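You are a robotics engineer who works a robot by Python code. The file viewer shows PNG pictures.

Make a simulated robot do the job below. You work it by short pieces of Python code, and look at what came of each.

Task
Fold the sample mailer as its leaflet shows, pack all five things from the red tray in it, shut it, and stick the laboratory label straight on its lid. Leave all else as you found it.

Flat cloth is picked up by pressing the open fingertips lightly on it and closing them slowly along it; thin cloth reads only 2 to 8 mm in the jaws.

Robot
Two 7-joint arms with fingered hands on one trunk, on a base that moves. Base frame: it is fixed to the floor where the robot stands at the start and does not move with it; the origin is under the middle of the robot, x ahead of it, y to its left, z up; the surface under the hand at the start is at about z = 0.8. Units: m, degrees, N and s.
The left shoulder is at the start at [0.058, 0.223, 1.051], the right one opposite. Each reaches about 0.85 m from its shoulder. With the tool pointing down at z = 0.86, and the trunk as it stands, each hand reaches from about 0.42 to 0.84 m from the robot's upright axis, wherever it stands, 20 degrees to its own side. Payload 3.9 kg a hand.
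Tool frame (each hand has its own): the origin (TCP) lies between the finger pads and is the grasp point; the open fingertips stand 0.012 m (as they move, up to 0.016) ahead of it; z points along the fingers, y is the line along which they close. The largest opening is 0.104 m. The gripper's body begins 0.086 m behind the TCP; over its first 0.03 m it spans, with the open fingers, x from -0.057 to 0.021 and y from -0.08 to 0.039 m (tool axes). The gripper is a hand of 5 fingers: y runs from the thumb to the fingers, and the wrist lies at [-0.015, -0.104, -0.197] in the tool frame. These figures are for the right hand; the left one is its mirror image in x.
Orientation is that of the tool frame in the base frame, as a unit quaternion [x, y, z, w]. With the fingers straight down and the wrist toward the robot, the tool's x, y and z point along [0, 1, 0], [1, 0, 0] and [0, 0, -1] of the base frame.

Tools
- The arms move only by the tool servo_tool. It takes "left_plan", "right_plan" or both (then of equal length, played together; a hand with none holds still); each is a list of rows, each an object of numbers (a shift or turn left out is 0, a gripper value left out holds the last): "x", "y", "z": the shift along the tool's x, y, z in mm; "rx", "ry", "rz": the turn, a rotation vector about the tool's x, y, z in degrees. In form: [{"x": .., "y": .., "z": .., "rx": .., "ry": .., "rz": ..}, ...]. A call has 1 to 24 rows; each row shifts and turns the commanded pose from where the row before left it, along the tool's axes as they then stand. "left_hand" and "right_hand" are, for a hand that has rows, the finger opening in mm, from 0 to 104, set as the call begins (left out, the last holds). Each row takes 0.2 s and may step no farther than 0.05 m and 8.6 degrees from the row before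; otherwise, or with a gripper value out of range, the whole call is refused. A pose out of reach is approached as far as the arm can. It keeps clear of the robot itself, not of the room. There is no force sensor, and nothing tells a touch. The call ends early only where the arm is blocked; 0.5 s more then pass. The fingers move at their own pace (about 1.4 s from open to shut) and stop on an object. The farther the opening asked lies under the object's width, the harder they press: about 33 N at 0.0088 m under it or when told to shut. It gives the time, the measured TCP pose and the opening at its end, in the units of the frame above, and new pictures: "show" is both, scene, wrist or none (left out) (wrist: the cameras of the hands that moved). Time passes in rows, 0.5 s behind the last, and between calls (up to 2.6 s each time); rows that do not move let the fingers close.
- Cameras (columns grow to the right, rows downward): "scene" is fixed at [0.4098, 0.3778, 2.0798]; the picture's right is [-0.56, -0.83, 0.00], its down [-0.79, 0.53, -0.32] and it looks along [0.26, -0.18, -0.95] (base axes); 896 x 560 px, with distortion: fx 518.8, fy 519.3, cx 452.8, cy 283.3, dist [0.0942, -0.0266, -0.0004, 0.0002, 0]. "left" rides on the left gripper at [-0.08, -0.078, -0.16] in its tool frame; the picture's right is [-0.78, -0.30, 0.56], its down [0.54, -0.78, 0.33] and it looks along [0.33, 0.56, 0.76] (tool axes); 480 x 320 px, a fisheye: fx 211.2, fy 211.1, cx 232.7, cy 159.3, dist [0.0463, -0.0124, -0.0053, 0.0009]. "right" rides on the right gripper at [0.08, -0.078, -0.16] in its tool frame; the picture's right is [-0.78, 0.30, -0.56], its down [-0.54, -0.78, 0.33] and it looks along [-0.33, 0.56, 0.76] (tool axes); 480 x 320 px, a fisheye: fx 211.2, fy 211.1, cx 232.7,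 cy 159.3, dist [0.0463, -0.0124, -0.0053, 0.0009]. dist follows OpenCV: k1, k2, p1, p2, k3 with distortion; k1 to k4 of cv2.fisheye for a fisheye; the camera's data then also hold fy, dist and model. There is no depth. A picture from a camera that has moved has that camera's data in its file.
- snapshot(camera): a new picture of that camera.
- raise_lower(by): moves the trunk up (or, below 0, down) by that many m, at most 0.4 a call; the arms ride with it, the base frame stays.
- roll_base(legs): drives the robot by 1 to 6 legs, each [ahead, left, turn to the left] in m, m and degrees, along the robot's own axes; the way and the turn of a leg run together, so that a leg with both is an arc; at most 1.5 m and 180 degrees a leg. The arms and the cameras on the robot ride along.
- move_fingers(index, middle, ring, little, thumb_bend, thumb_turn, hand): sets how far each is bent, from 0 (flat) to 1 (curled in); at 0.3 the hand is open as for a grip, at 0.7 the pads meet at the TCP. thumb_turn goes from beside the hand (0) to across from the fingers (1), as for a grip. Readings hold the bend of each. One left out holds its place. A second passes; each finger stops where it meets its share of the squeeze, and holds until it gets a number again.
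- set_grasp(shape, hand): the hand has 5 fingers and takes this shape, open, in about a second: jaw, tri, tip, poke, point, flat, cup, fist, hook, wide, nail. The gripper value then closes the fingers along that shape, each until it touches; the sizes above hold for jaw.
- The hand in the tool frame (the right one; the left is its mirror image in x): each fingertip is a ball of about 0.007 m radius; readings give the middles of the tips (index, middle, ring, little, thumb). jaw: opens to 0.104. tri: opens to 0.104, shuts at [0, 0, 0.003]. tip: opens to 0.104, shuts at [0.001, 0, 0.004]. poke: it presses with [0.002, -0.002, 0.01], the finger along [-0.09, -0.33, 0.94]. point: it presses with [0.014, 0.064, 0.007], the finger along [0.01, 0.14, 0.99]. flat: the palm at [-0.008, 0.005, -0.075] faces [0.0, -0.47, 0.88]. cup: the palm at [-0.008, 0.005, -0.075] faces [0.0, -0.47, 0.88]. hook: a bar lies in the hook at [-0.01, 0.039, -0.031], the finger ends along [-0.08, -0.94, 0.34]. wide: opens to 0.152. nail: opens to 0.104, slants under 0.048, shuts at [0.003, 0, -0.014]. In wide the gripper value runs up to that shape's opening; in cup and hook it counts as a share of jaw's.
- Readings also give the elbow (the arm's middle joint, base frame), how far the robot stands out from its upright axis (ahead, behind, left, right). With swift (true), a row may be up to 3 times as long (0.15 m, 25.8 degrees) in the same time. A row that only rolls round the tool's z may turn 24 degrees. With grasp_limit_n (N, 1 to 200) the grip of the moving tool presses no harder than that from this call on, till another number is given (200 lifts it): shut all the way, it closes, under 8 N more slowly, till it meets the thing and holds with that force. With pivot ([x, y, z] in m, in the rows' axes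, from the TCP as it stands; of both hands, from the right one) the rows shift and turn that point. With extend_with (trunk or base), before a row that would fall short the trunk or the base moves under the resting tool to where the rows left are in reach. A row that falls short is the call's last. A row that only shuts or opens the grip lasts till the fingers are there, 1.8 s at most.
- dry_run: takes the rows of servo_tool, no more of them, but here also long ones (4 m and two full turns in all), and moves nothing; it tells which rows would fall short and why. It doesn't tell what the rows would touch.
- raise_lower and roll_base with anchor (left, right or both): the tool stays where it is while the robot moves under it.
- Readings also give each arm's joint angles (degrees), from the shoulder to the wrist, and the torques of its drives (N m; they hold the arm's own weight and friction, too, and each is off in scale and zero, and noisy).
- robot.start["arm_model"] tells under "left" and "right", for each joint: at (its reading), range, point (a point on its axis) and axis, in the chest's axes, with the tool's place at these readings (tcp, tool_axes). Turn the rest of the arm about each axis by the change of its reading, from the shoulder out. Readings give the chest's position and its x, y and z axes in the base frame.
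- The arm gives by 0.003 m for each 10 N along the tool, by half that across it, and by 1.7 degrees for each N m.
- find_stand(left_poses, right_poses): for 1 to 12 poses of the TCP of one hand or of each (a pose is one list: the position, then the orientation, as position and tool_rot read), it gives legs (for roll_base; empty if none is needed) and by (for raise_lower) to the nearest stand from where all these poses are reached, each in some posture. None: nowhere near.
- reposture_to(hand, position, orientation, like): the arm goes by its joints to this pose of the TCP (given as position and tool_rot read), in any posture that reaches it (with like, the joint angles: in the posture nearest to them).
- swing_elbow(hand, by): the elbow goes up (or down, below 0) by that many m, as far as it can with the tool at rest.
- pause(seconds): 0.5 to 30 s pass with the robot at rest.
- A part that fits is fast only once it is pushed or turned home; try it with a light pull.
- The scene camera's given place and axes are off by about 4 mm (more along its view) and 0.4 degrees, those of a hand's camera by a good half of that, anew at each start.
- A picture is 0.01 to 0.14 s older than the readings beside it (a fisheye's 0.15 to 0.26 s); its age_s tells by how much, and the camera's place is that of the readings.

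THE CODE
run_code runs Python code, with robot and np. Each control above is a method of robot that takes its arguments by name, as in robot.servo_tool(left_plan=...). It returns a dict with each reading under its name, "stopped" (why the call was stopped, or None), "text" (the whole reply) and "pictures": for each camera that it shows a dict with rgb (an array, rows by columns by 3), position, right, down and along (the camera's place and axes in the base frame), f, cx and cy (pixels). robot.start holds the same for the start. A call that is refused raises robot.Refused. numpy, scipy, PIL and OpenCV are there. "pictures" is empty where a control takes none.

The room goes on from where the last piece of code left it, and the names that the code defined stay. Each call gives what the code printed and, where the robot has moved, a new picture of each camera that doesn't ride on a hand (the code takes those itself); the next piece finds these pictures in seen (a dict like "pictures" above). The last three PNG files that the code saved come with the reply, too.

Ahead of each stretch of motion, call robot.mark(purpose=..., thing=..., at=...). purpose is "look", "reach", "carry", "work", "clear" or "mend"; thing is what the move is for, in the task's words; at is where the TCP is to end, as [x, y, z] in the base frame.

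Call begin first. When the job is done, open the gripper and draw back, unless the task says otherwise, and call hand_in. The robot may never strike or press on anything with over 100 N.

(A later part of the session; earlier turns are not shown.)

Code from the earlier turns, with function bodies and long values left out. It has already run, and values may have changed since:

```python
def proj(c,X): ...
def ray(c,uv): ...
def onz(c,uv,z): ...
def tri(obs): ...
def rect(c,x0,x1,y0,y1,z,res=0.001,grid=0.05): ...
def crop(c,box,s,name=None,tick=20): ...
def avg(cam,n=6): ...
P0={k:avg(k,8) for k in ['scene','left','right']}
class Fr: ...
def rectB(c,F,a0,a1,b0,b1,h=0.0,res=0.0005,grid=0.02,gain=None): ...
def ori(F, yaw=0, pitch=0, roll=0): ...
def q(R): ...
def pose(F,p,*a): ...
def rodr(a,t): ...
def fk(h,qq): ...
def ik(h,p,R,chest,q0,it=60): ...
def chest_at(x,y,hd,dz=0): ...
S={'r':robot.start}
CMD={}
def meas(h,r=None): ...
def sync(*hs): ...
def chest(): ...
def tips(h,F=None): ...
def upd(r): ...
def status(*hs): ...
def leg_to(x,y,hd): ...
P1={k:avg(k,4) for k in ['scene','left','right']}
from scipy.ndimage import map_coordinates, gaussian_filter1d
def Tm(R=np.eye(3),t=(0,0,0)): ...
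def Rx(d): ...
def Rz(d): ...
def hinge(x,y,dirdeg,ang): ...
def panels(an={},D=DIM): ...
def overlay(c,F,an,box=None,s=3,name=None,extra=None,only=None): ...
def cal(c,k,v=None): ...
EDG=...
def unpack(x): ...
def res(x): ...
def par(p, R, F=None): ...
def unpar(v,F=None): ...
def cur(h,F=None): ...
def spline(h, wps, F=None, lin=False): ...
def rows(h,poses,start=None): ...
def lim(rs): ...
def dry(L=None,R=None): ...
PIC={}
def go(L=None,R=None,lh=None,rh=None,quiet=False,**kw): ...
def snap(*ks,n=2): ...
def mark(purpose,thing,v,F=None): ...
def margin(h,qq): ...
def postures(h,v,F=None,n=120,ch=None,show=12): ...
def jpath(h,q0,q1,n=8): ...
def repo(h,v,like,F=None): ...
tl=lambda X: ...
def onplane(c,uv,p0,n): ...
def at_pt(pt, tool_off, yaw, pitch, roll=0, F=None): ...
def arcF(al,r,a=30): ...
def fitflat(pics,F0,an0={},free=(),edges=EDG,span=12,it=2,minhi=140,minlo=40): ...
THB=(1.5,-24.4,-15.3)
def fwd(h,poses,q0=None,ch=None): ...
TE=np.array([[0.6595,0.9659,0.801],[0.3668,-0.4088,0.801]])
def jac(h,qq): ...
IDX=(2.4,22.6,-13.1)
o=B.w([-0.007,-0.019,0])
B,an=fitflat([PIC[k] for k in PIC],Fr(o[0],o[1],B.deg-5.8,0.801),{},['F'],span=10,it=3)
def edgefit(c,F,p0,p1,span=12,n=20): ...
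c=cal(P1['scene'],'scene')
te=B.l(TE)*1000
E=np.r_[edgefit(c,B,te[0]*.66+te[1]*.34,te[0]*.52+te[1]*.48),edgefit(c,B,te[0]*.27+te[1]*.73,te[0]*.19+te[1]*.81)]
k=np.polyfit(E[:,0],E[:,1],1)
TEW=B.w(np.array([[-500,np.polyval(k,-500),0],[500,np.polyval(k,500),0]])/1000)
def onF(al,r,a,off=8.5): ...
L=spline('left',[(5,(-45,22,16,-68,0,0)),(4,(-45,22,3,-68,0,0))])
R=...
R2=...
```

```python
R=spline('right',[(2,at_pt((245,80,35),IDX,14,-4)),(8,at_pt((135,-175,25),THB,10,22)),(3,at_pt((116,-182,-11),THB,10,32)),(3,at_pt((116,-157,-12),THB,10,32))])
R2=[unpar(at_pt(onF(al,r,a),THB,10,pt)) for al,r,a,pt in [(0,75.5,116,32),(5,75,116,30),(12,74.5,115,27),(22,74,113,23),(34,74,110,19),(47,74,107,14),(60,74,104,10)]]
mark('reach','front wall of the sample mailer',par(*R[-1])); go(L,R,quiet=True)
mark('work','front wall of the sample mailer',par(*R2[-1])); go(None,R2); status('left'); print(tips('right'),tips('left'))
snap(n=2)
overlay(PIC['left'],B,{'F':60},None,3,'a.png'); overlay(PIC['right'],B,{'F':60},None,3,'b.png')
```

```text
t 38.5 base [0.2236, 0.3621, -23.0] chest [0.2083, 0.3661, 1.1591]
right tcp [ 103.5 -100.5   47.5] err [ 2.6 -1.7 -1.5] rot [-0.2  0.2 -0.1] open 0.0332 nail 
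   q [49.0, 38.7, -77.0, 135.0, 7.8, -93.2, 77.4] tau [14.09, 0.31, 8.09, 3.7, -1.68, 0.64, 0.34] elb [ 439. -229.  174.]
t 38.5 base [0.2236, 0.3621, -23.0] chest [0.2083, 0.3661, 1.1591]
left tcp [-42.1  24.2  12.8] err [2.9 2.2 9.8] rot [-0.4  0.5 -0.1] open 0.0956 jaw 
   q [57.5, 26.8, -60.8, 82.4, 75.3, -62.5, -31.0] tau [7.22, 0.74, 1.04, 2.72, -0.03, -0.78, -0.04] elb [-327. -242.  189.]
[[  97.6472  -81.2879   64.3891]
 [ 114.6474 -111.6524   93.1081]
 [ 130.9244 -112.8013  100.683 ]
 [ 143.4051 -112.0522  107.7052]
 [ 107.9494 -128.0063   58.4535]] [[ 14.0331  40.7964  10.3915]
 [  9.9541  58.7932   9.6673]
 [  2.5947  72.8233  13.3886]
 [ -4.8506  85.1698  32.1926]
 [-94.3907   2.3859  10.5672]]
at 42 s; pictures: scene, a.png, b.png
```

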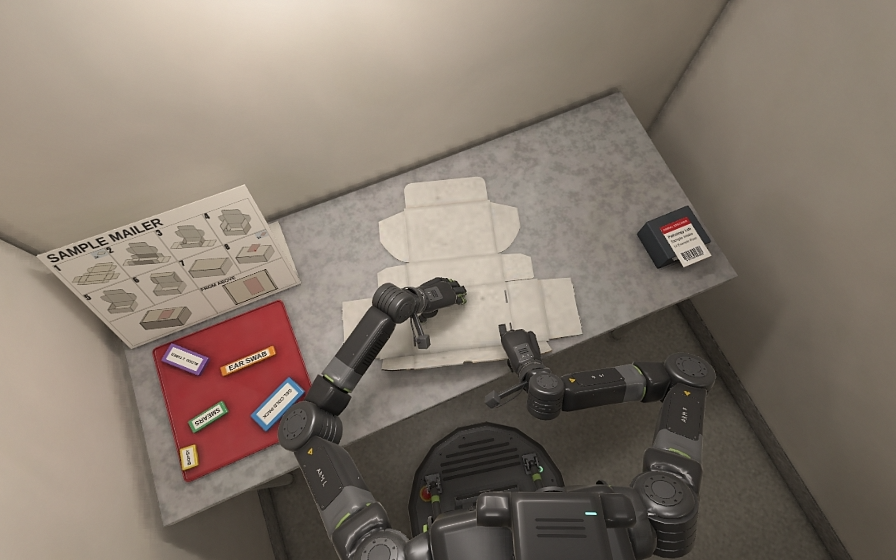

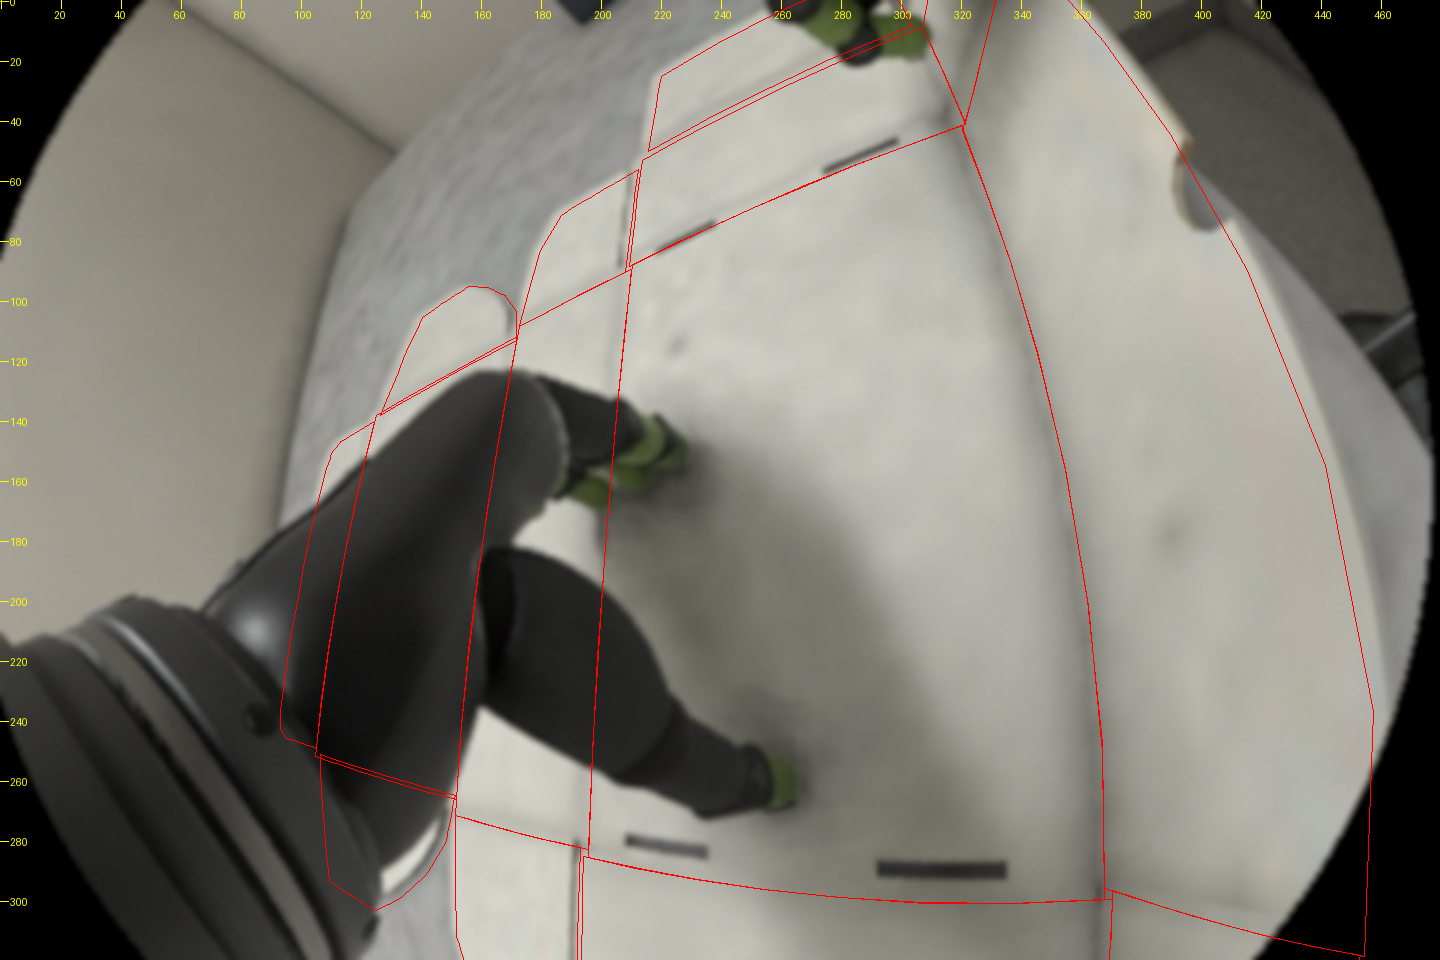

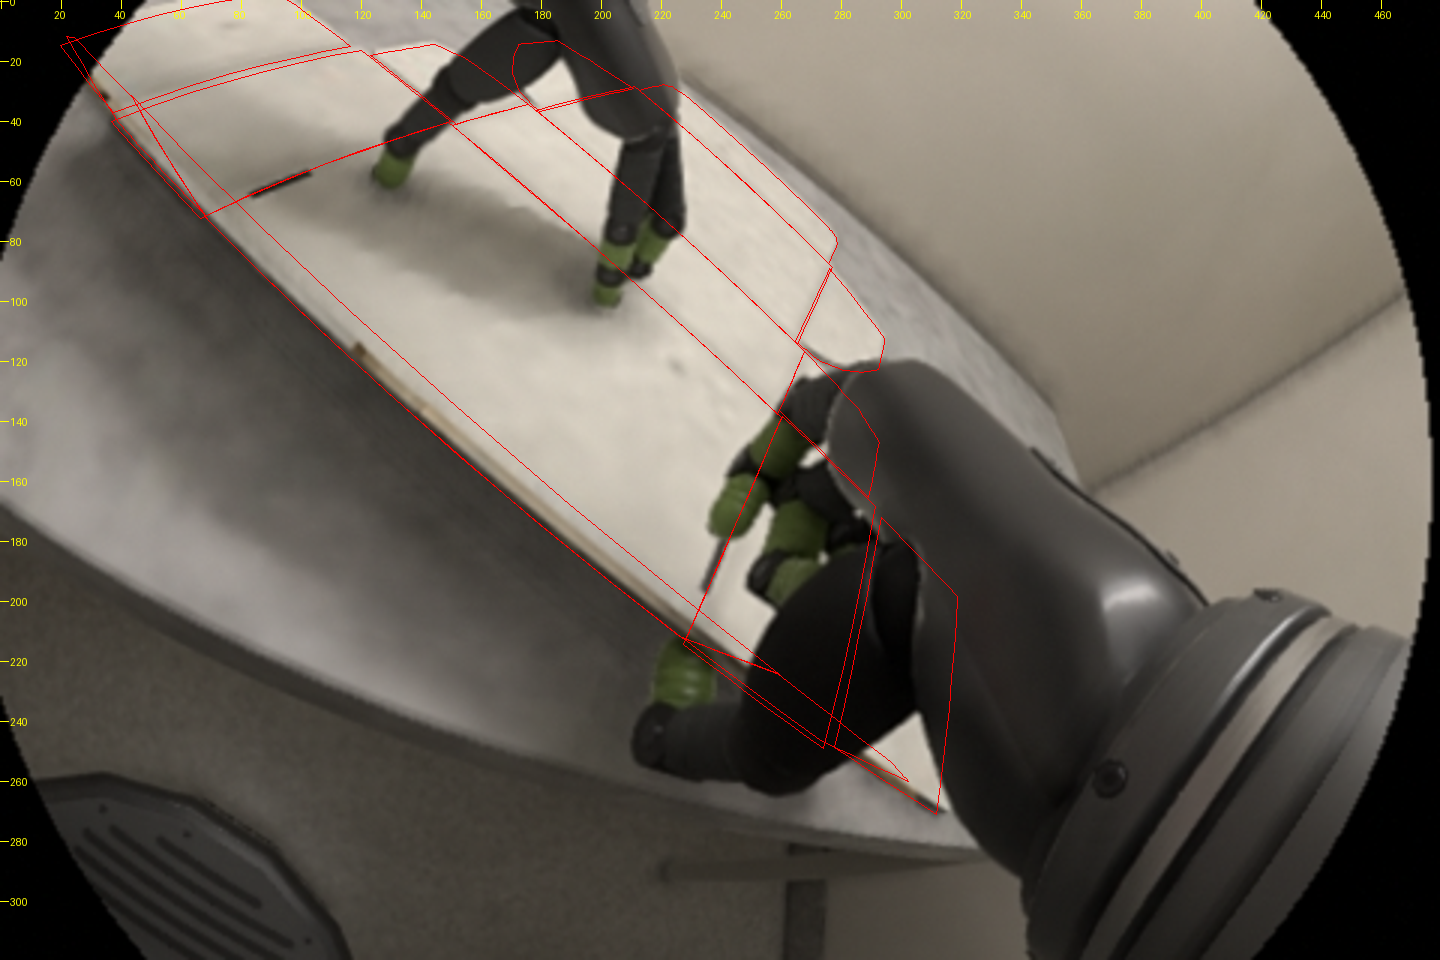

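```python
R2=[unpar(at_pt(onF(al,r,a),THB,10,pt)) for al,r,a,pt in [(68,73,96,8),(77,73,86,6),(86,72,76,4),(95,72,68,2),(104,71,62,0),(112,71,60,-2),(118,71,60,-4),(123,71,60,-5)]]
mark('work','front wall of the sample mailer',par(*R2[-1])); go(None,R2); status('left'); print(tips('right'),tips('left'))
snap(n=1); PA=dict(PIC)
overlay(PIC['left'],B,{'F':120},None,3,'a.png'); overlay(PIC['right'],B,{'F':120},None,3,'b.png')
```

```text
t 44.1 base [0.2237, 0.3622, -23.0] chest [0.2085, 0.3665, 1.1595]
right tcp [ 58.5 -28.1  48. ] err [ 1.  -1.5  1.2] rot [-0.3  0.1 -0.3] open 0.0326 nail 
   q [58.1, 26.9, -69.0, 111.0, 31.9, -90.9, 66.0] tau [16.45, 0.86, 7.62, 1.49, -1.21, 0.55, 0.23] elb [ 375. -179.  193.]
t 44.1 base [0.2237, 0.3622, -23.0] chest [0.2085, 0.3665, 1.1595]
left tcp [-42.1  24.9  11.8] err [2.9 2.9 8.8] rot [-1.2  0.5  0.1] open 0.0936 jaw 
   q [56.9, 27.0, -60.5, 82.4, 75.8, -61.7, -31.9] tau [8.81, 1.74, 2.05, 2.5, -0.2, -1.12, 0.05] elb [-334. -245.  191.]
[[ 51.9439  -5.2645  59.2101]
 [ 67.5277 -27.245   95.4012]
 [ 83.4394 -26.3036 103.7422]
 [ 95.5895 -23.698  110.8994]
 [ 60.7707 -50.9502  64.4401]] [[ 14.1076  41.2454  10.2007]
 [  8.9197  57.173    8.8784]
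 [  2.7642  73.3016  13.2451]
 [ -4.8677  85.5672  32.0272]
 [-94.4276   3.9434   9.6867]]
at 46 s; pictures: scene, a.png, b.png
```

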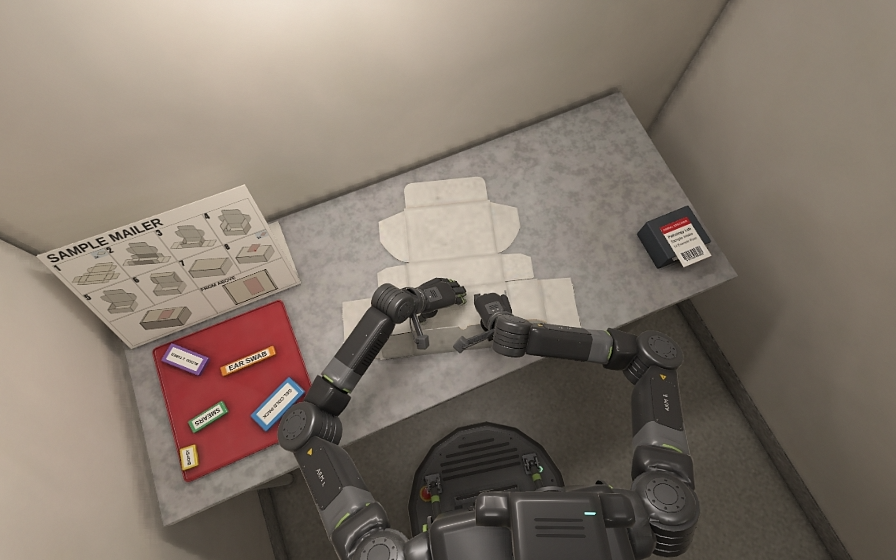

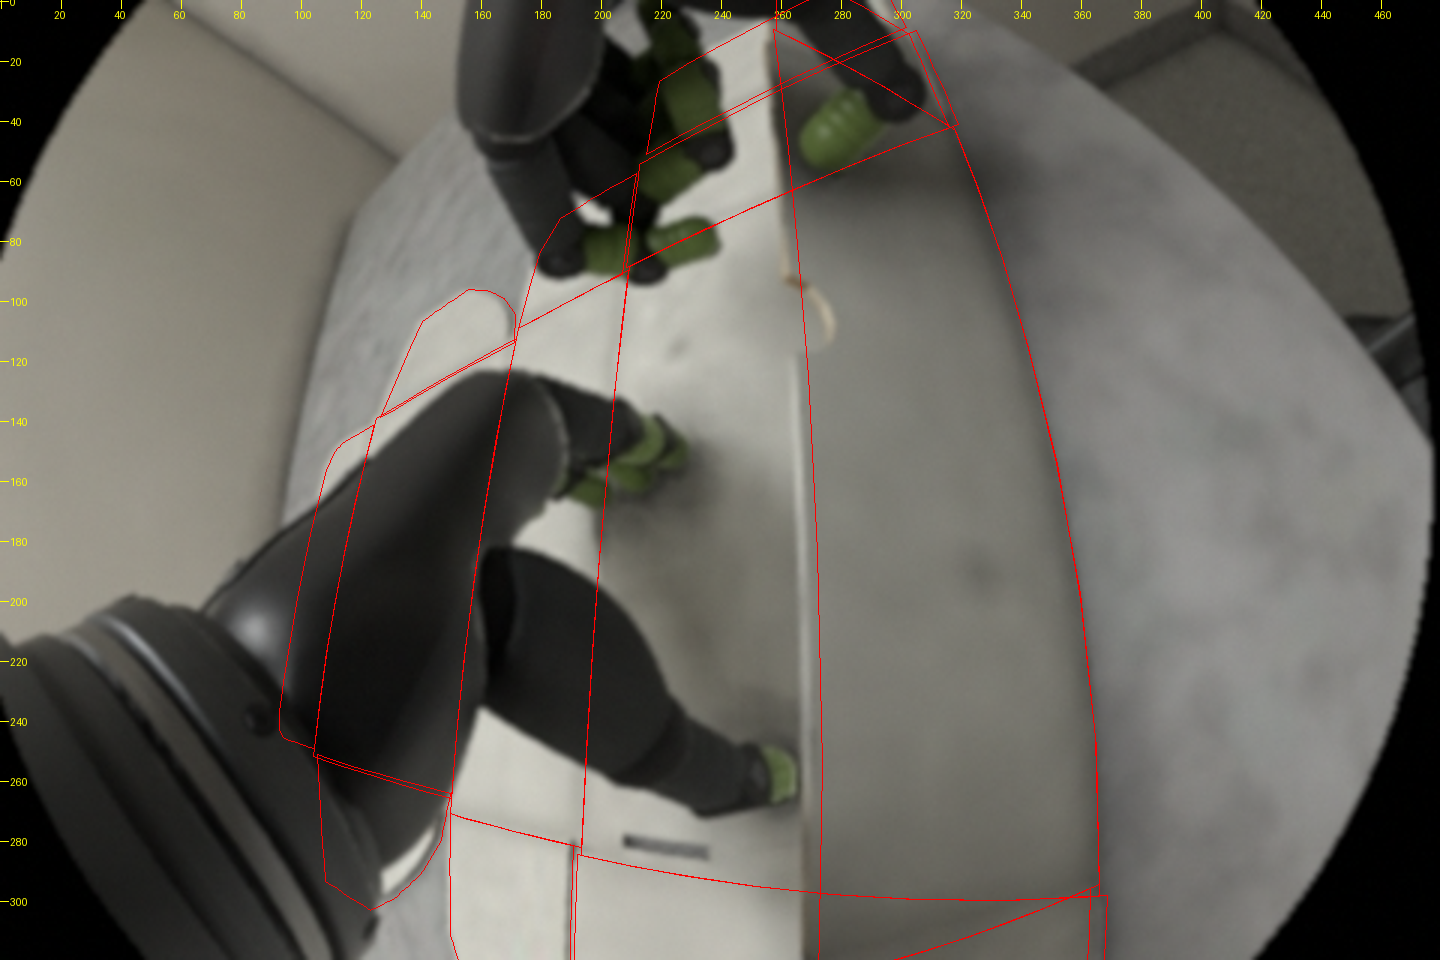

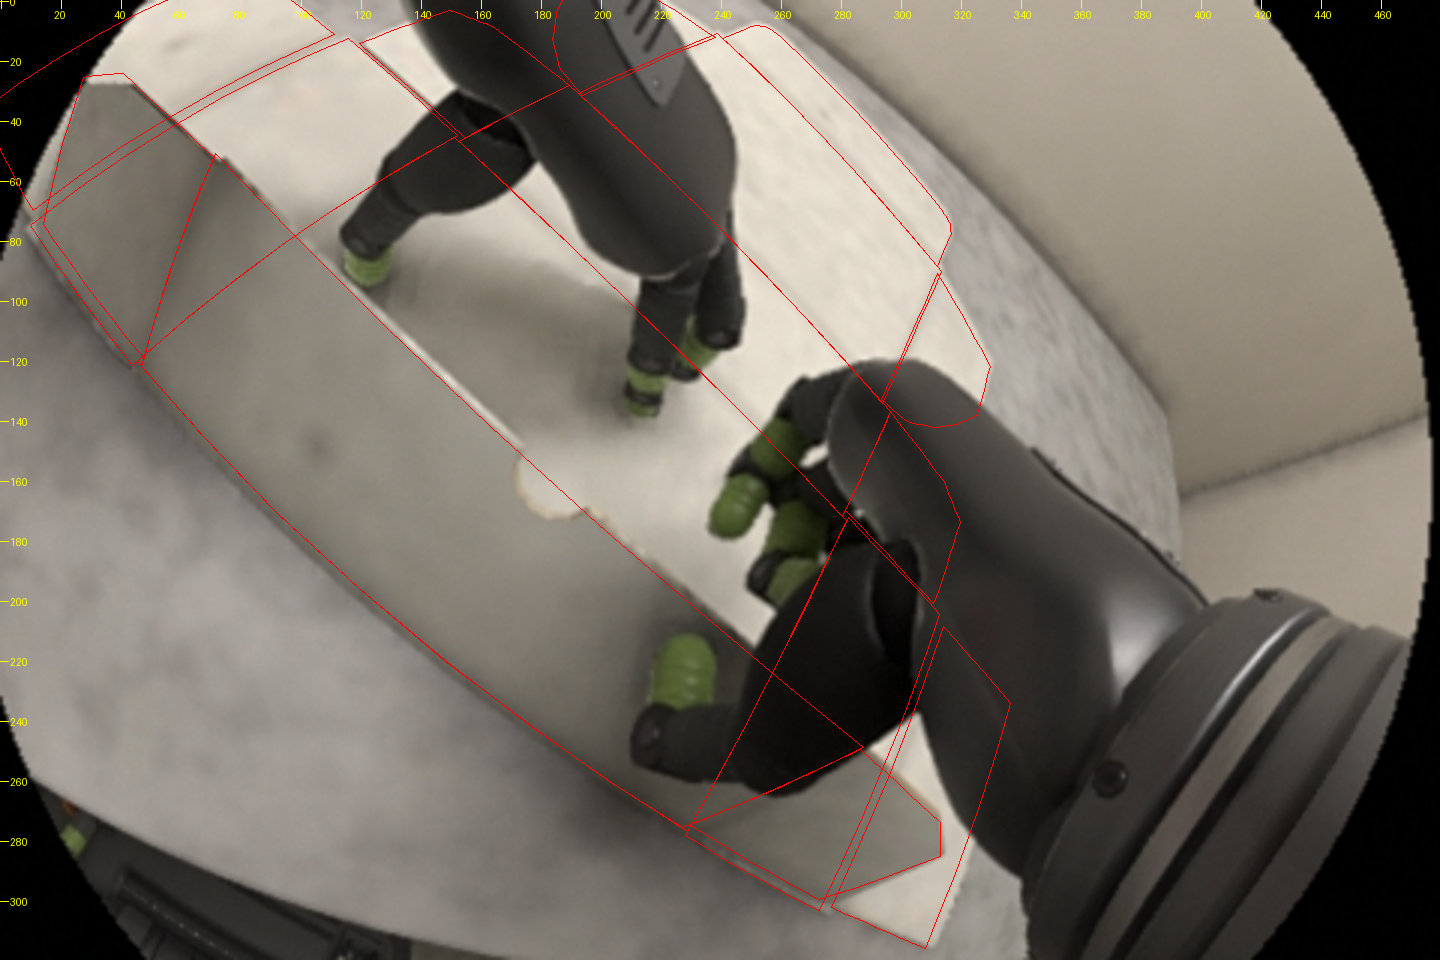

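```python
R2=[unpar(at_pt(onF(al,r,a),THB,10,pt)) for al,r,a,pt in [(114,71,60,-3),(102,71,60,0),(90,71,60,3),(80,71,60,5)]]
mark('clear','front wall of the sample mailer',par(*R2[-1])); go(None,R2)
snap(n=1)
overlay(PIC['left'],B,{'F':80},None,3,'a.png'); overlay(PIC['right'],B,{'F':80},None,3,'b.png')
```

```text
t 47.7 base [0.2237, 0.3622, -23.0] chest [0.2081, 0.3661, 1.1591]
right tcp [ 57.9 -75.5  54.9] err [ 0.8  0.7 -0.4] rot [ 0.2 -0.1  0.1] open 0.0322 nail 
   q [53.7, 28.7, -73.7, 125.4, 17.5, -96.4, 74.5] tau [12.79, 0.77, 6.32, 3.37, -0.81, 0.2, 0.17] elb [ 385. -197.  176.]
at 49 s; pictures: scene, a.png, b.png
```

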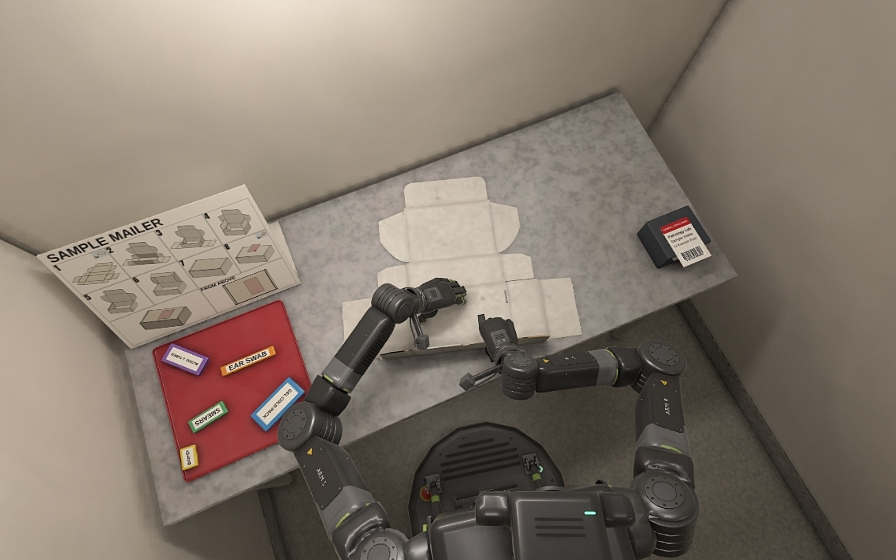

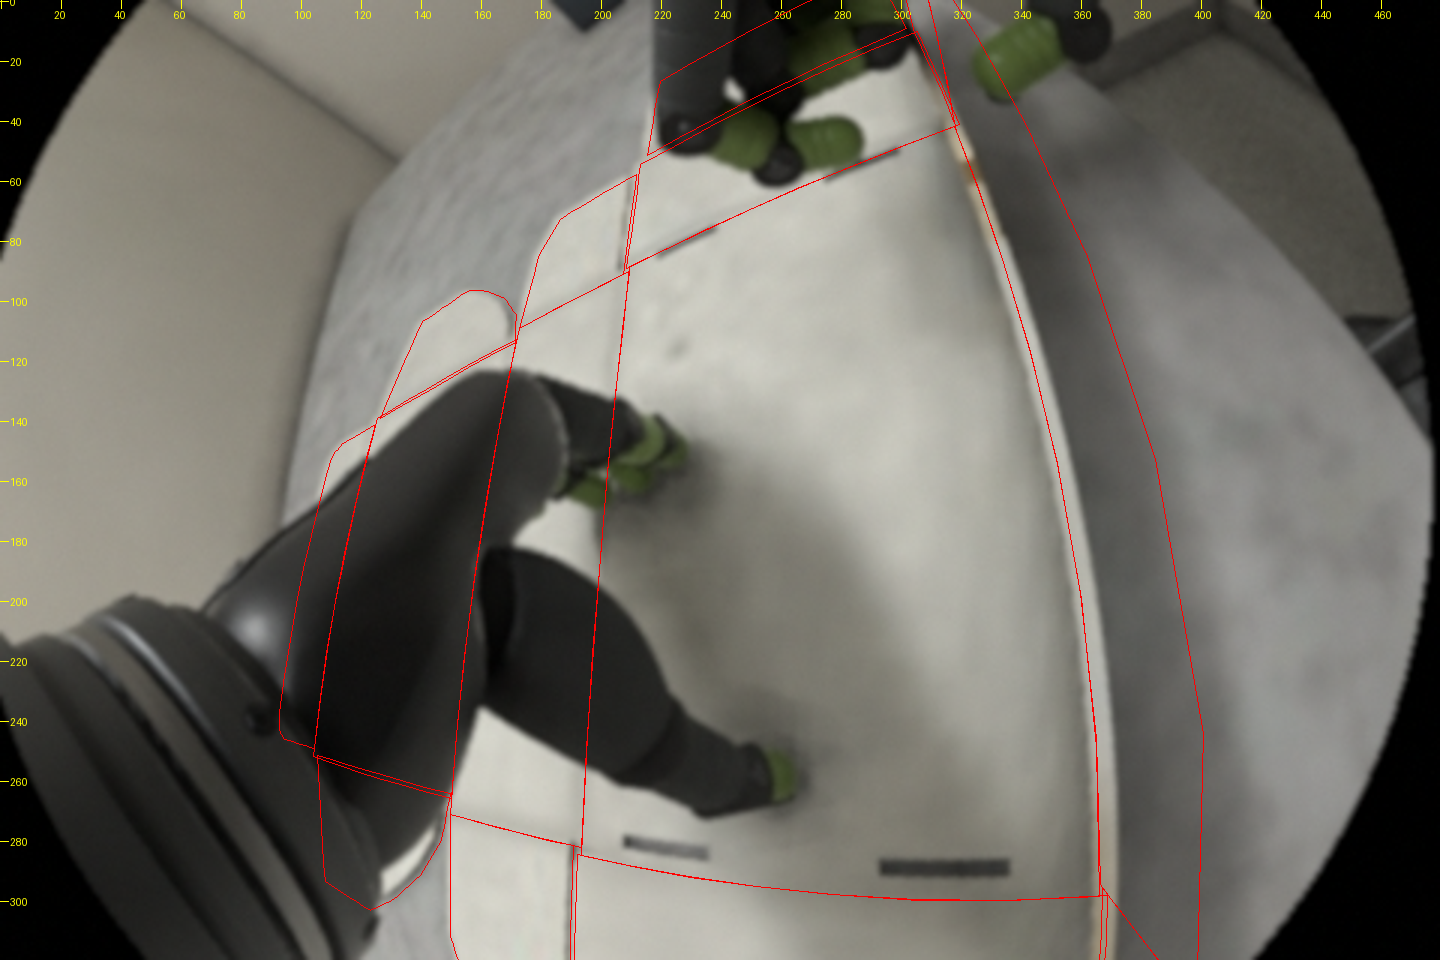

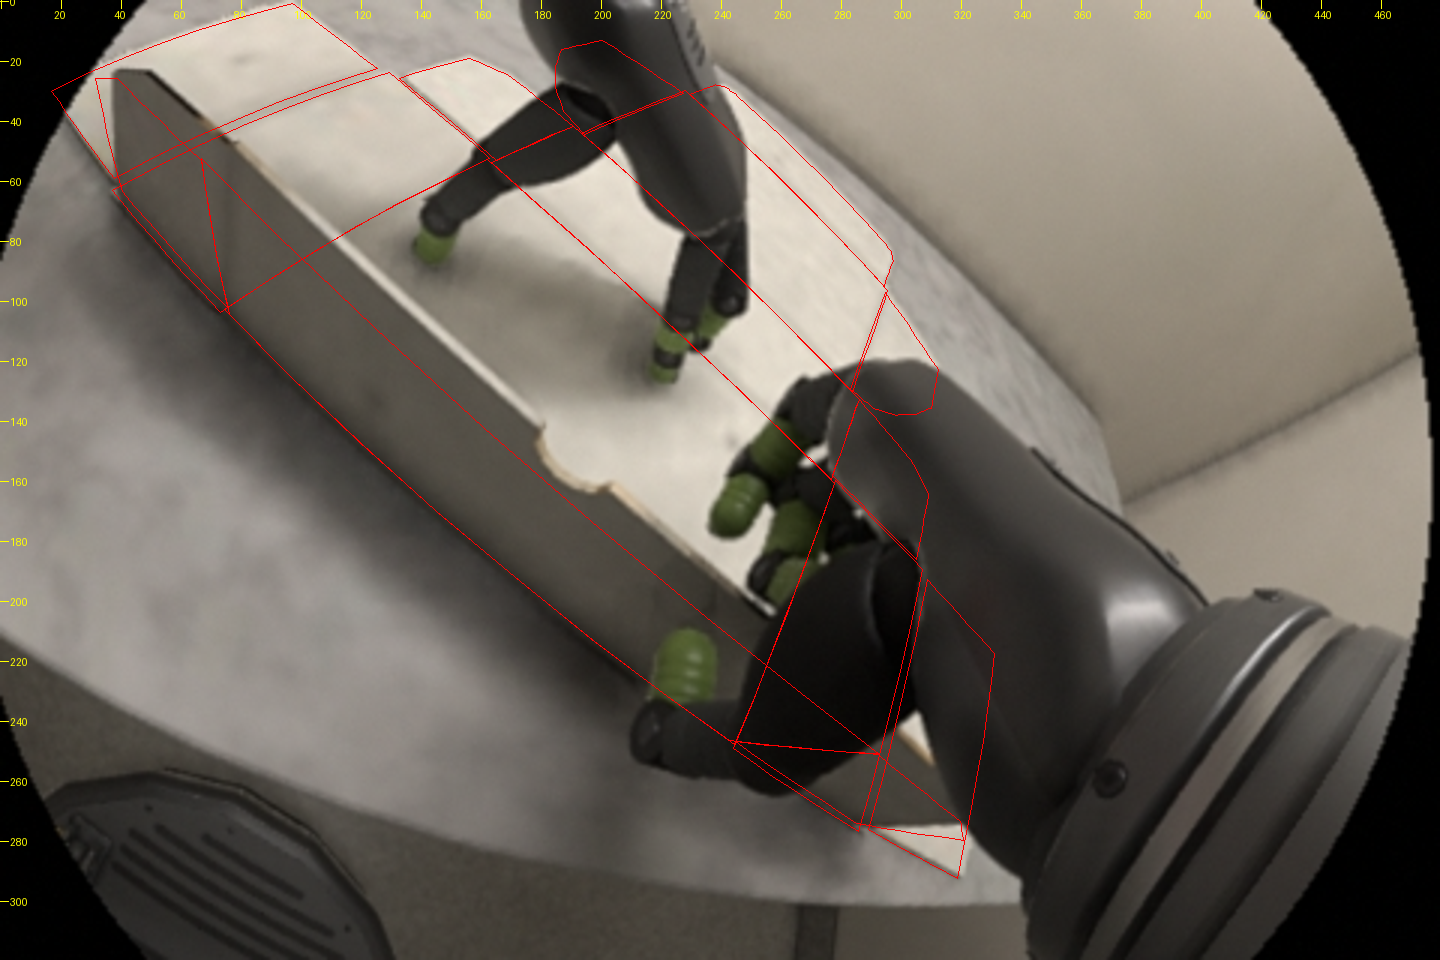

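```python
snap(n=3)
EF=[e for e in EDG if e[0][0]!='F']
B,an=fitflat([PIC[k] for k in PIC],B,{'F':90},[],edges=EF,span=8,it=2)
for a,b in [((323,57),(202.5,162))]:
    X,e=tri([(PIC['left'],a),(PIC['right'],b)]); print('notch',B.l(X)*1000,e)
s0=cal(P0['scene'],'scene'); l0=cal(P0['left'],'left')
LT,e=tri([(s0,(245,184)),(l0,(108,67.5))]); print('leaflet top right',LT,e); LB=onz(s0,(301,283),0.8)[0]; print(LB)
def moved(F,da,db,dd): o=F.w([da/1000,db/1000,0]); return Fr(o[0],o[1],F.deg+dd,F.o[2])
FT=(-14,105,-20)
for da,db,dd in [(50,-30,7),(60,-50,8.3),(50,-45,7)]:
    N=moved(B,da,db,dd); print(da,db,dd,'leaflet',(N.l(LB)*1000).round(),(N.l(LT)*1000).round(),'robot',(N.l([0.2237,0.3622,0.8])*1000).round(),'edge',(N.l(TEW)*1000).round()[:,:2].tolist())
    ps=[unpar(at_pt(pt,FT,yw,pi,0,N),N) for pt,yw,pi in [((-215,140,30),-85,0),((-100,150,8),-85,0),((-100,140,45),-85,0),((-100,90,72),-85,0),((-100,50,68),-85,0)]]
    fwd('left',ps)
```

```text
fit [68, 19, 36] shift [-0.4  1.6  0. ] deg -27.98 {} med 0.34
notch [ 15.2146 -82.2296  77.9736] [array([0.6, 0.3]), array([ 0.5, -0.2])]
leaflet top right [1.1302 0.4337 1.0655] [array([-0.4,  0.9]), array([ 0.2, -0.6])]
[0.9846 0.4617 0.8   ]
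50 -30 7 leaflet [-426.  222.   -1.] [-452.  368.  264.] robot [ -61. -453.   -1.] edge [[-584.0, -232.0], [447.0, -57.0]]
[(0, 34), (0, 37), (0, 40), (0, 40), (0, 43)] [ 59.  41. -57.  84.  93. -72. -52.] elb [-397. -280.  222.]
60 -50 8.3 leaflet [-428.  253.   -1.] [-451.  400.  264.] robot [ -78. -430.   -1.] edge [[-596.0, -198.0], [438.0, -46.0]]
[(0, 37), (0, 44), (0, 42), (0, 43), (0, 45)] [ 57.  44. -57.  92.  91. -70. -46.] elb [-410. -295.  220.]
50 -45 7 leaflet [-424.  237.   -1.] [-450.  383.  264.] robot [ -59. -438.   -1.] edge [[-582.0, -217.0], [448.0, -42.0]]
[(0, 35), (0, 42), (0, 40), (0, 41), (0, 44)] [ 58.  43. -57.  88.  92. -71. -50.] elb [-406. -290.  221.]
at 55 s; pictures: none, as the robot has not moved
```

```python
N=moved(B,50,-30,7)
c0=cur('left',N); print(c0)
L=spline('left',[(4,(c0[0]-15,c0[1]+5,75,c0[3],0,0)),(9,at_pt((-235,150,130),FT,-85,0,0,N))],N)
R=spline('right',[(3,(57,-80,66,5,2,0)),(2,(50,-81,67,3,1,0)),(6,(-20,-81.5,66,0,0,0)),(2,(-25,-81.5,58,0,0,0))])
dry(L,R)
mark('reach','front wall of the sample mailer',par(*R[-1])); go(L,R)
upd(robot.set_grasp(shape='flat',hand='left')); print(S['r']['left_fingertips'],S['r']['left_bend'])
go(None,[CMD['right']],rh=0,grasp_limit_n=20); print(S['r']['right_fingertips'])
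snap(n=1); overlay(PIC['right'],B,{'F':90},None,3,'b.png'); crop(PIC['left'],(0,0,480,320),3,'a.png')
```

```text
[-87.604   61.746    3.     -75.2413   0.       0.    ]
left 13 (np.float64(43.7), np.float64(1.8))
   every row is in reach
left fingertips at the last pose, as now bent (base frame): [[0.87, 0.352, 0.91], [0.886, 0.346, 0.909], [0.902, 0.341, 0.913], [0.917, 0.339, 0.932], [0.906, 0.46, 0.911]]
right 13 (np.float64(15.0), np.float64(2.2))
   every row is in reach
right fingertips at the last pose, as now bent (base frame): [[0.635, 0.224, 0.873], [0.606, 0.227, 0.906], [0.596, 0.215, 0.914], [0.59, 0.204, 0.921], [0.595, 0.246, 0.875]]
t 61.6 base [0.2237, 0.3622, -23.0] chest [0.2099, 0.3659, 1.1597]
left tcp [-306.    83.   111.3] err [1.2 0.9 1.3] rot [-0.1  0.   0.1] open 0.098 jaw 
   q [75.4, 33.6, -50.5, 40.8, 94.7, -91.3, -80.2] tau [16.75, 1.51, 4.56, 4.57, 0.88, 0.07, 0.2] elb [-369. -222.  287.]
right tcp [-25.6 -80.9  58.6] err [-0.6  0.6  0.6] rot [ 0.2 -0.   0. ] open 0.0322 nail 
   q [59.1, 10.4, -76.5, 111.1, 21.5, -107.5, 85.2] tau [15.13, -2.39, 6.76, 2.73, -0.65, 0.0, 0.12] elb [ 285. -166.  180.]
[[-0.0113, 0.0944, -0.0222], [0.0117, 0.1037, -0.0173], [0.0321, 0.0958, -0.0202], [0.0533, 0.0718, -0.0313], [-0.0473, 0.0531, -0.0458]] [0.01, 0.02, 0.02, 0.05, 0.33, 0.15]
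t 64.5 base [0.2237, 0.3622, -23.0] chest [0.2101, 0.366, 1.1597]
right tcp [-25.9 -80.6  58.5] err [-0.9  0.9  0.5] rot [ 0.1 -0.2  0. ] open 0.0 nail 
   q [59.1, 10.4, -76.5, 111.1, 21.5, -107.5, 85.2] tau [14.83, -1.85, 6.53, 3.22, -0.68, -0.01, 0.18] elb [ 285. -166.  180.]
[[0.0039, 0.0039, -0.0144], [-0.009, -0.0041, -0.0496], [-0.0245, -0.0073, -0.0582], [-0.036, -0.008, -0.0637], [0.0036, -0.01, -0.0157]]
at 64 s; pictures: scene, b.png, a.png
```

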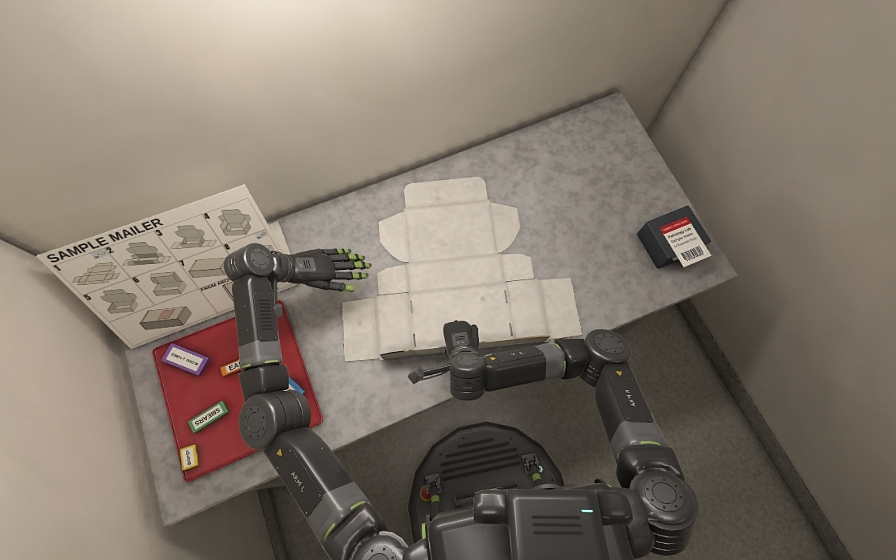

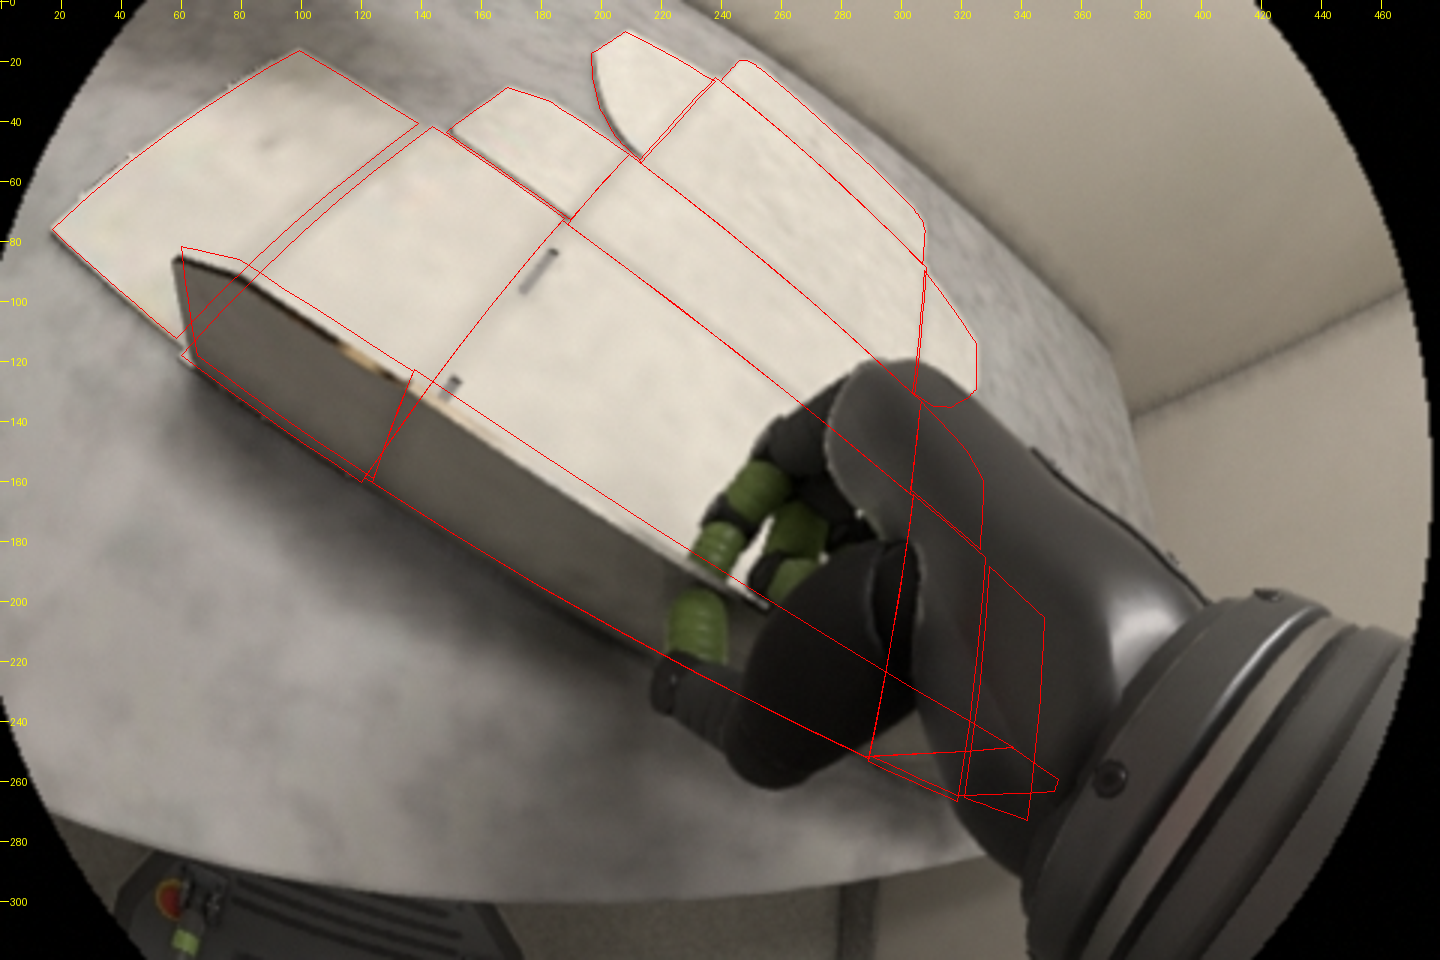

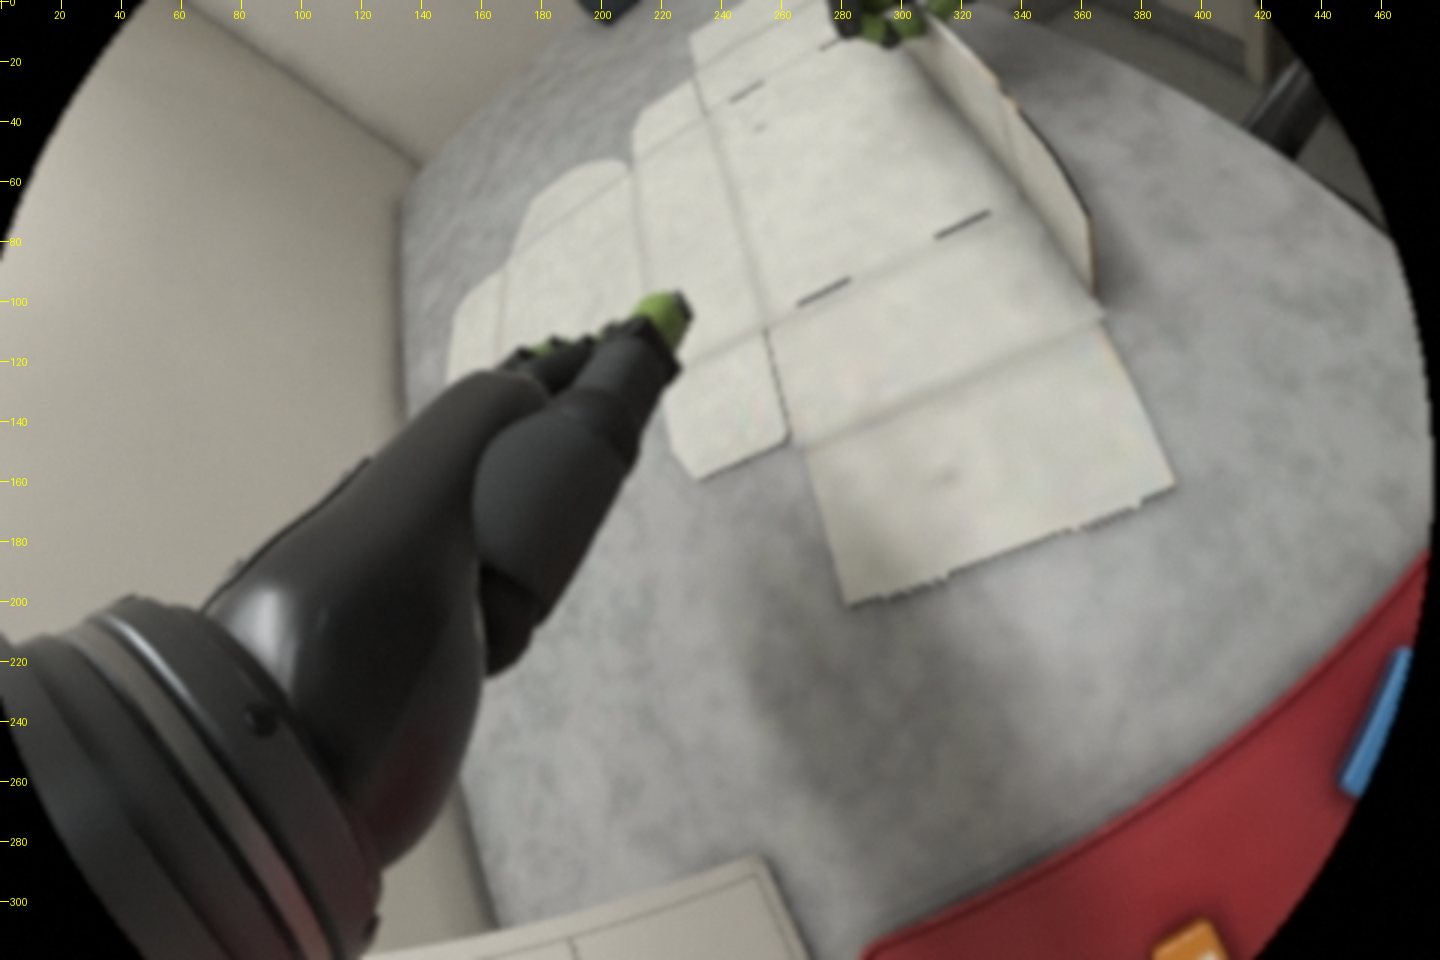

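```python
mark('reach','back wall of the sample mailer',at_pt((-100,160,8),(11.7,103.7,-17.3),-85,0,0,N),N)
upd(robot.move_fingers(hand='left',thumb_turn=0.9,thumb_bend=1.0)); print(S['r']['left_fingertips'],S['r']['left_bend'])
c0=cur('right',N); print(c0)
R=spline('right',[(3,(c0[0]+8,c0[1]-6,85,c0[3]*0.8,0,0)),(7,(-25,-81.5,135,0,0,0))],N)
mark('carry','sample mailer',par(*R[-1])); dry(None,R); go(None,R)
snap(n=1); overlay(PIC['right'],N,{'F':90},None,3,'b.png'); overlay(PIC['left'],N,{'F':90},None,3,'a.png')
```

```text
[[-0.0106, 0.0927, -0.0206], [0.0104, 0.1057, -0.0197], [0.0315, 0.097, -0.024], [0.0535, 0.0732, -0.0325], [-0.0368, 0.0409, -0.0465]] [0.01, 0.0, 0.0, 0.03, 0.98, 0.07]
[-80.7172 -41.9759  58.      -7.       0.       0.    ]
right 10 (np.float64(12.9), np.float64(1.0))
   every row is in reach
right fingertips at the last pose, as now bent (base frame): [[0.562, 0.198, 0.95], [0.553, 0.189, 0.995], [0.544, 0.174, 1.001], [0.539, 0.163, 1.006], [0.549, 0.202, 0.951]]
t 68.4 base [0.2236, 0.3622, -23.0] chest [0.2101, 0.3658, 1.1607]
right tcp [  35.7 -112.7  135. ] err [0.5 1.2 0. ] rot [ 0.2 -0.   0.1] open 0.0 nail 
   q [80.7, 23.1, -84.0, 129.4, 44.9, -104.3, 95.7] tau [15.26, -0.72, 7.67, 0.77, -0.7, -0.24, 0.08] elb [ 353. -132.  295.]
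at 68 s; pictures: scene, b.png, a.png
```

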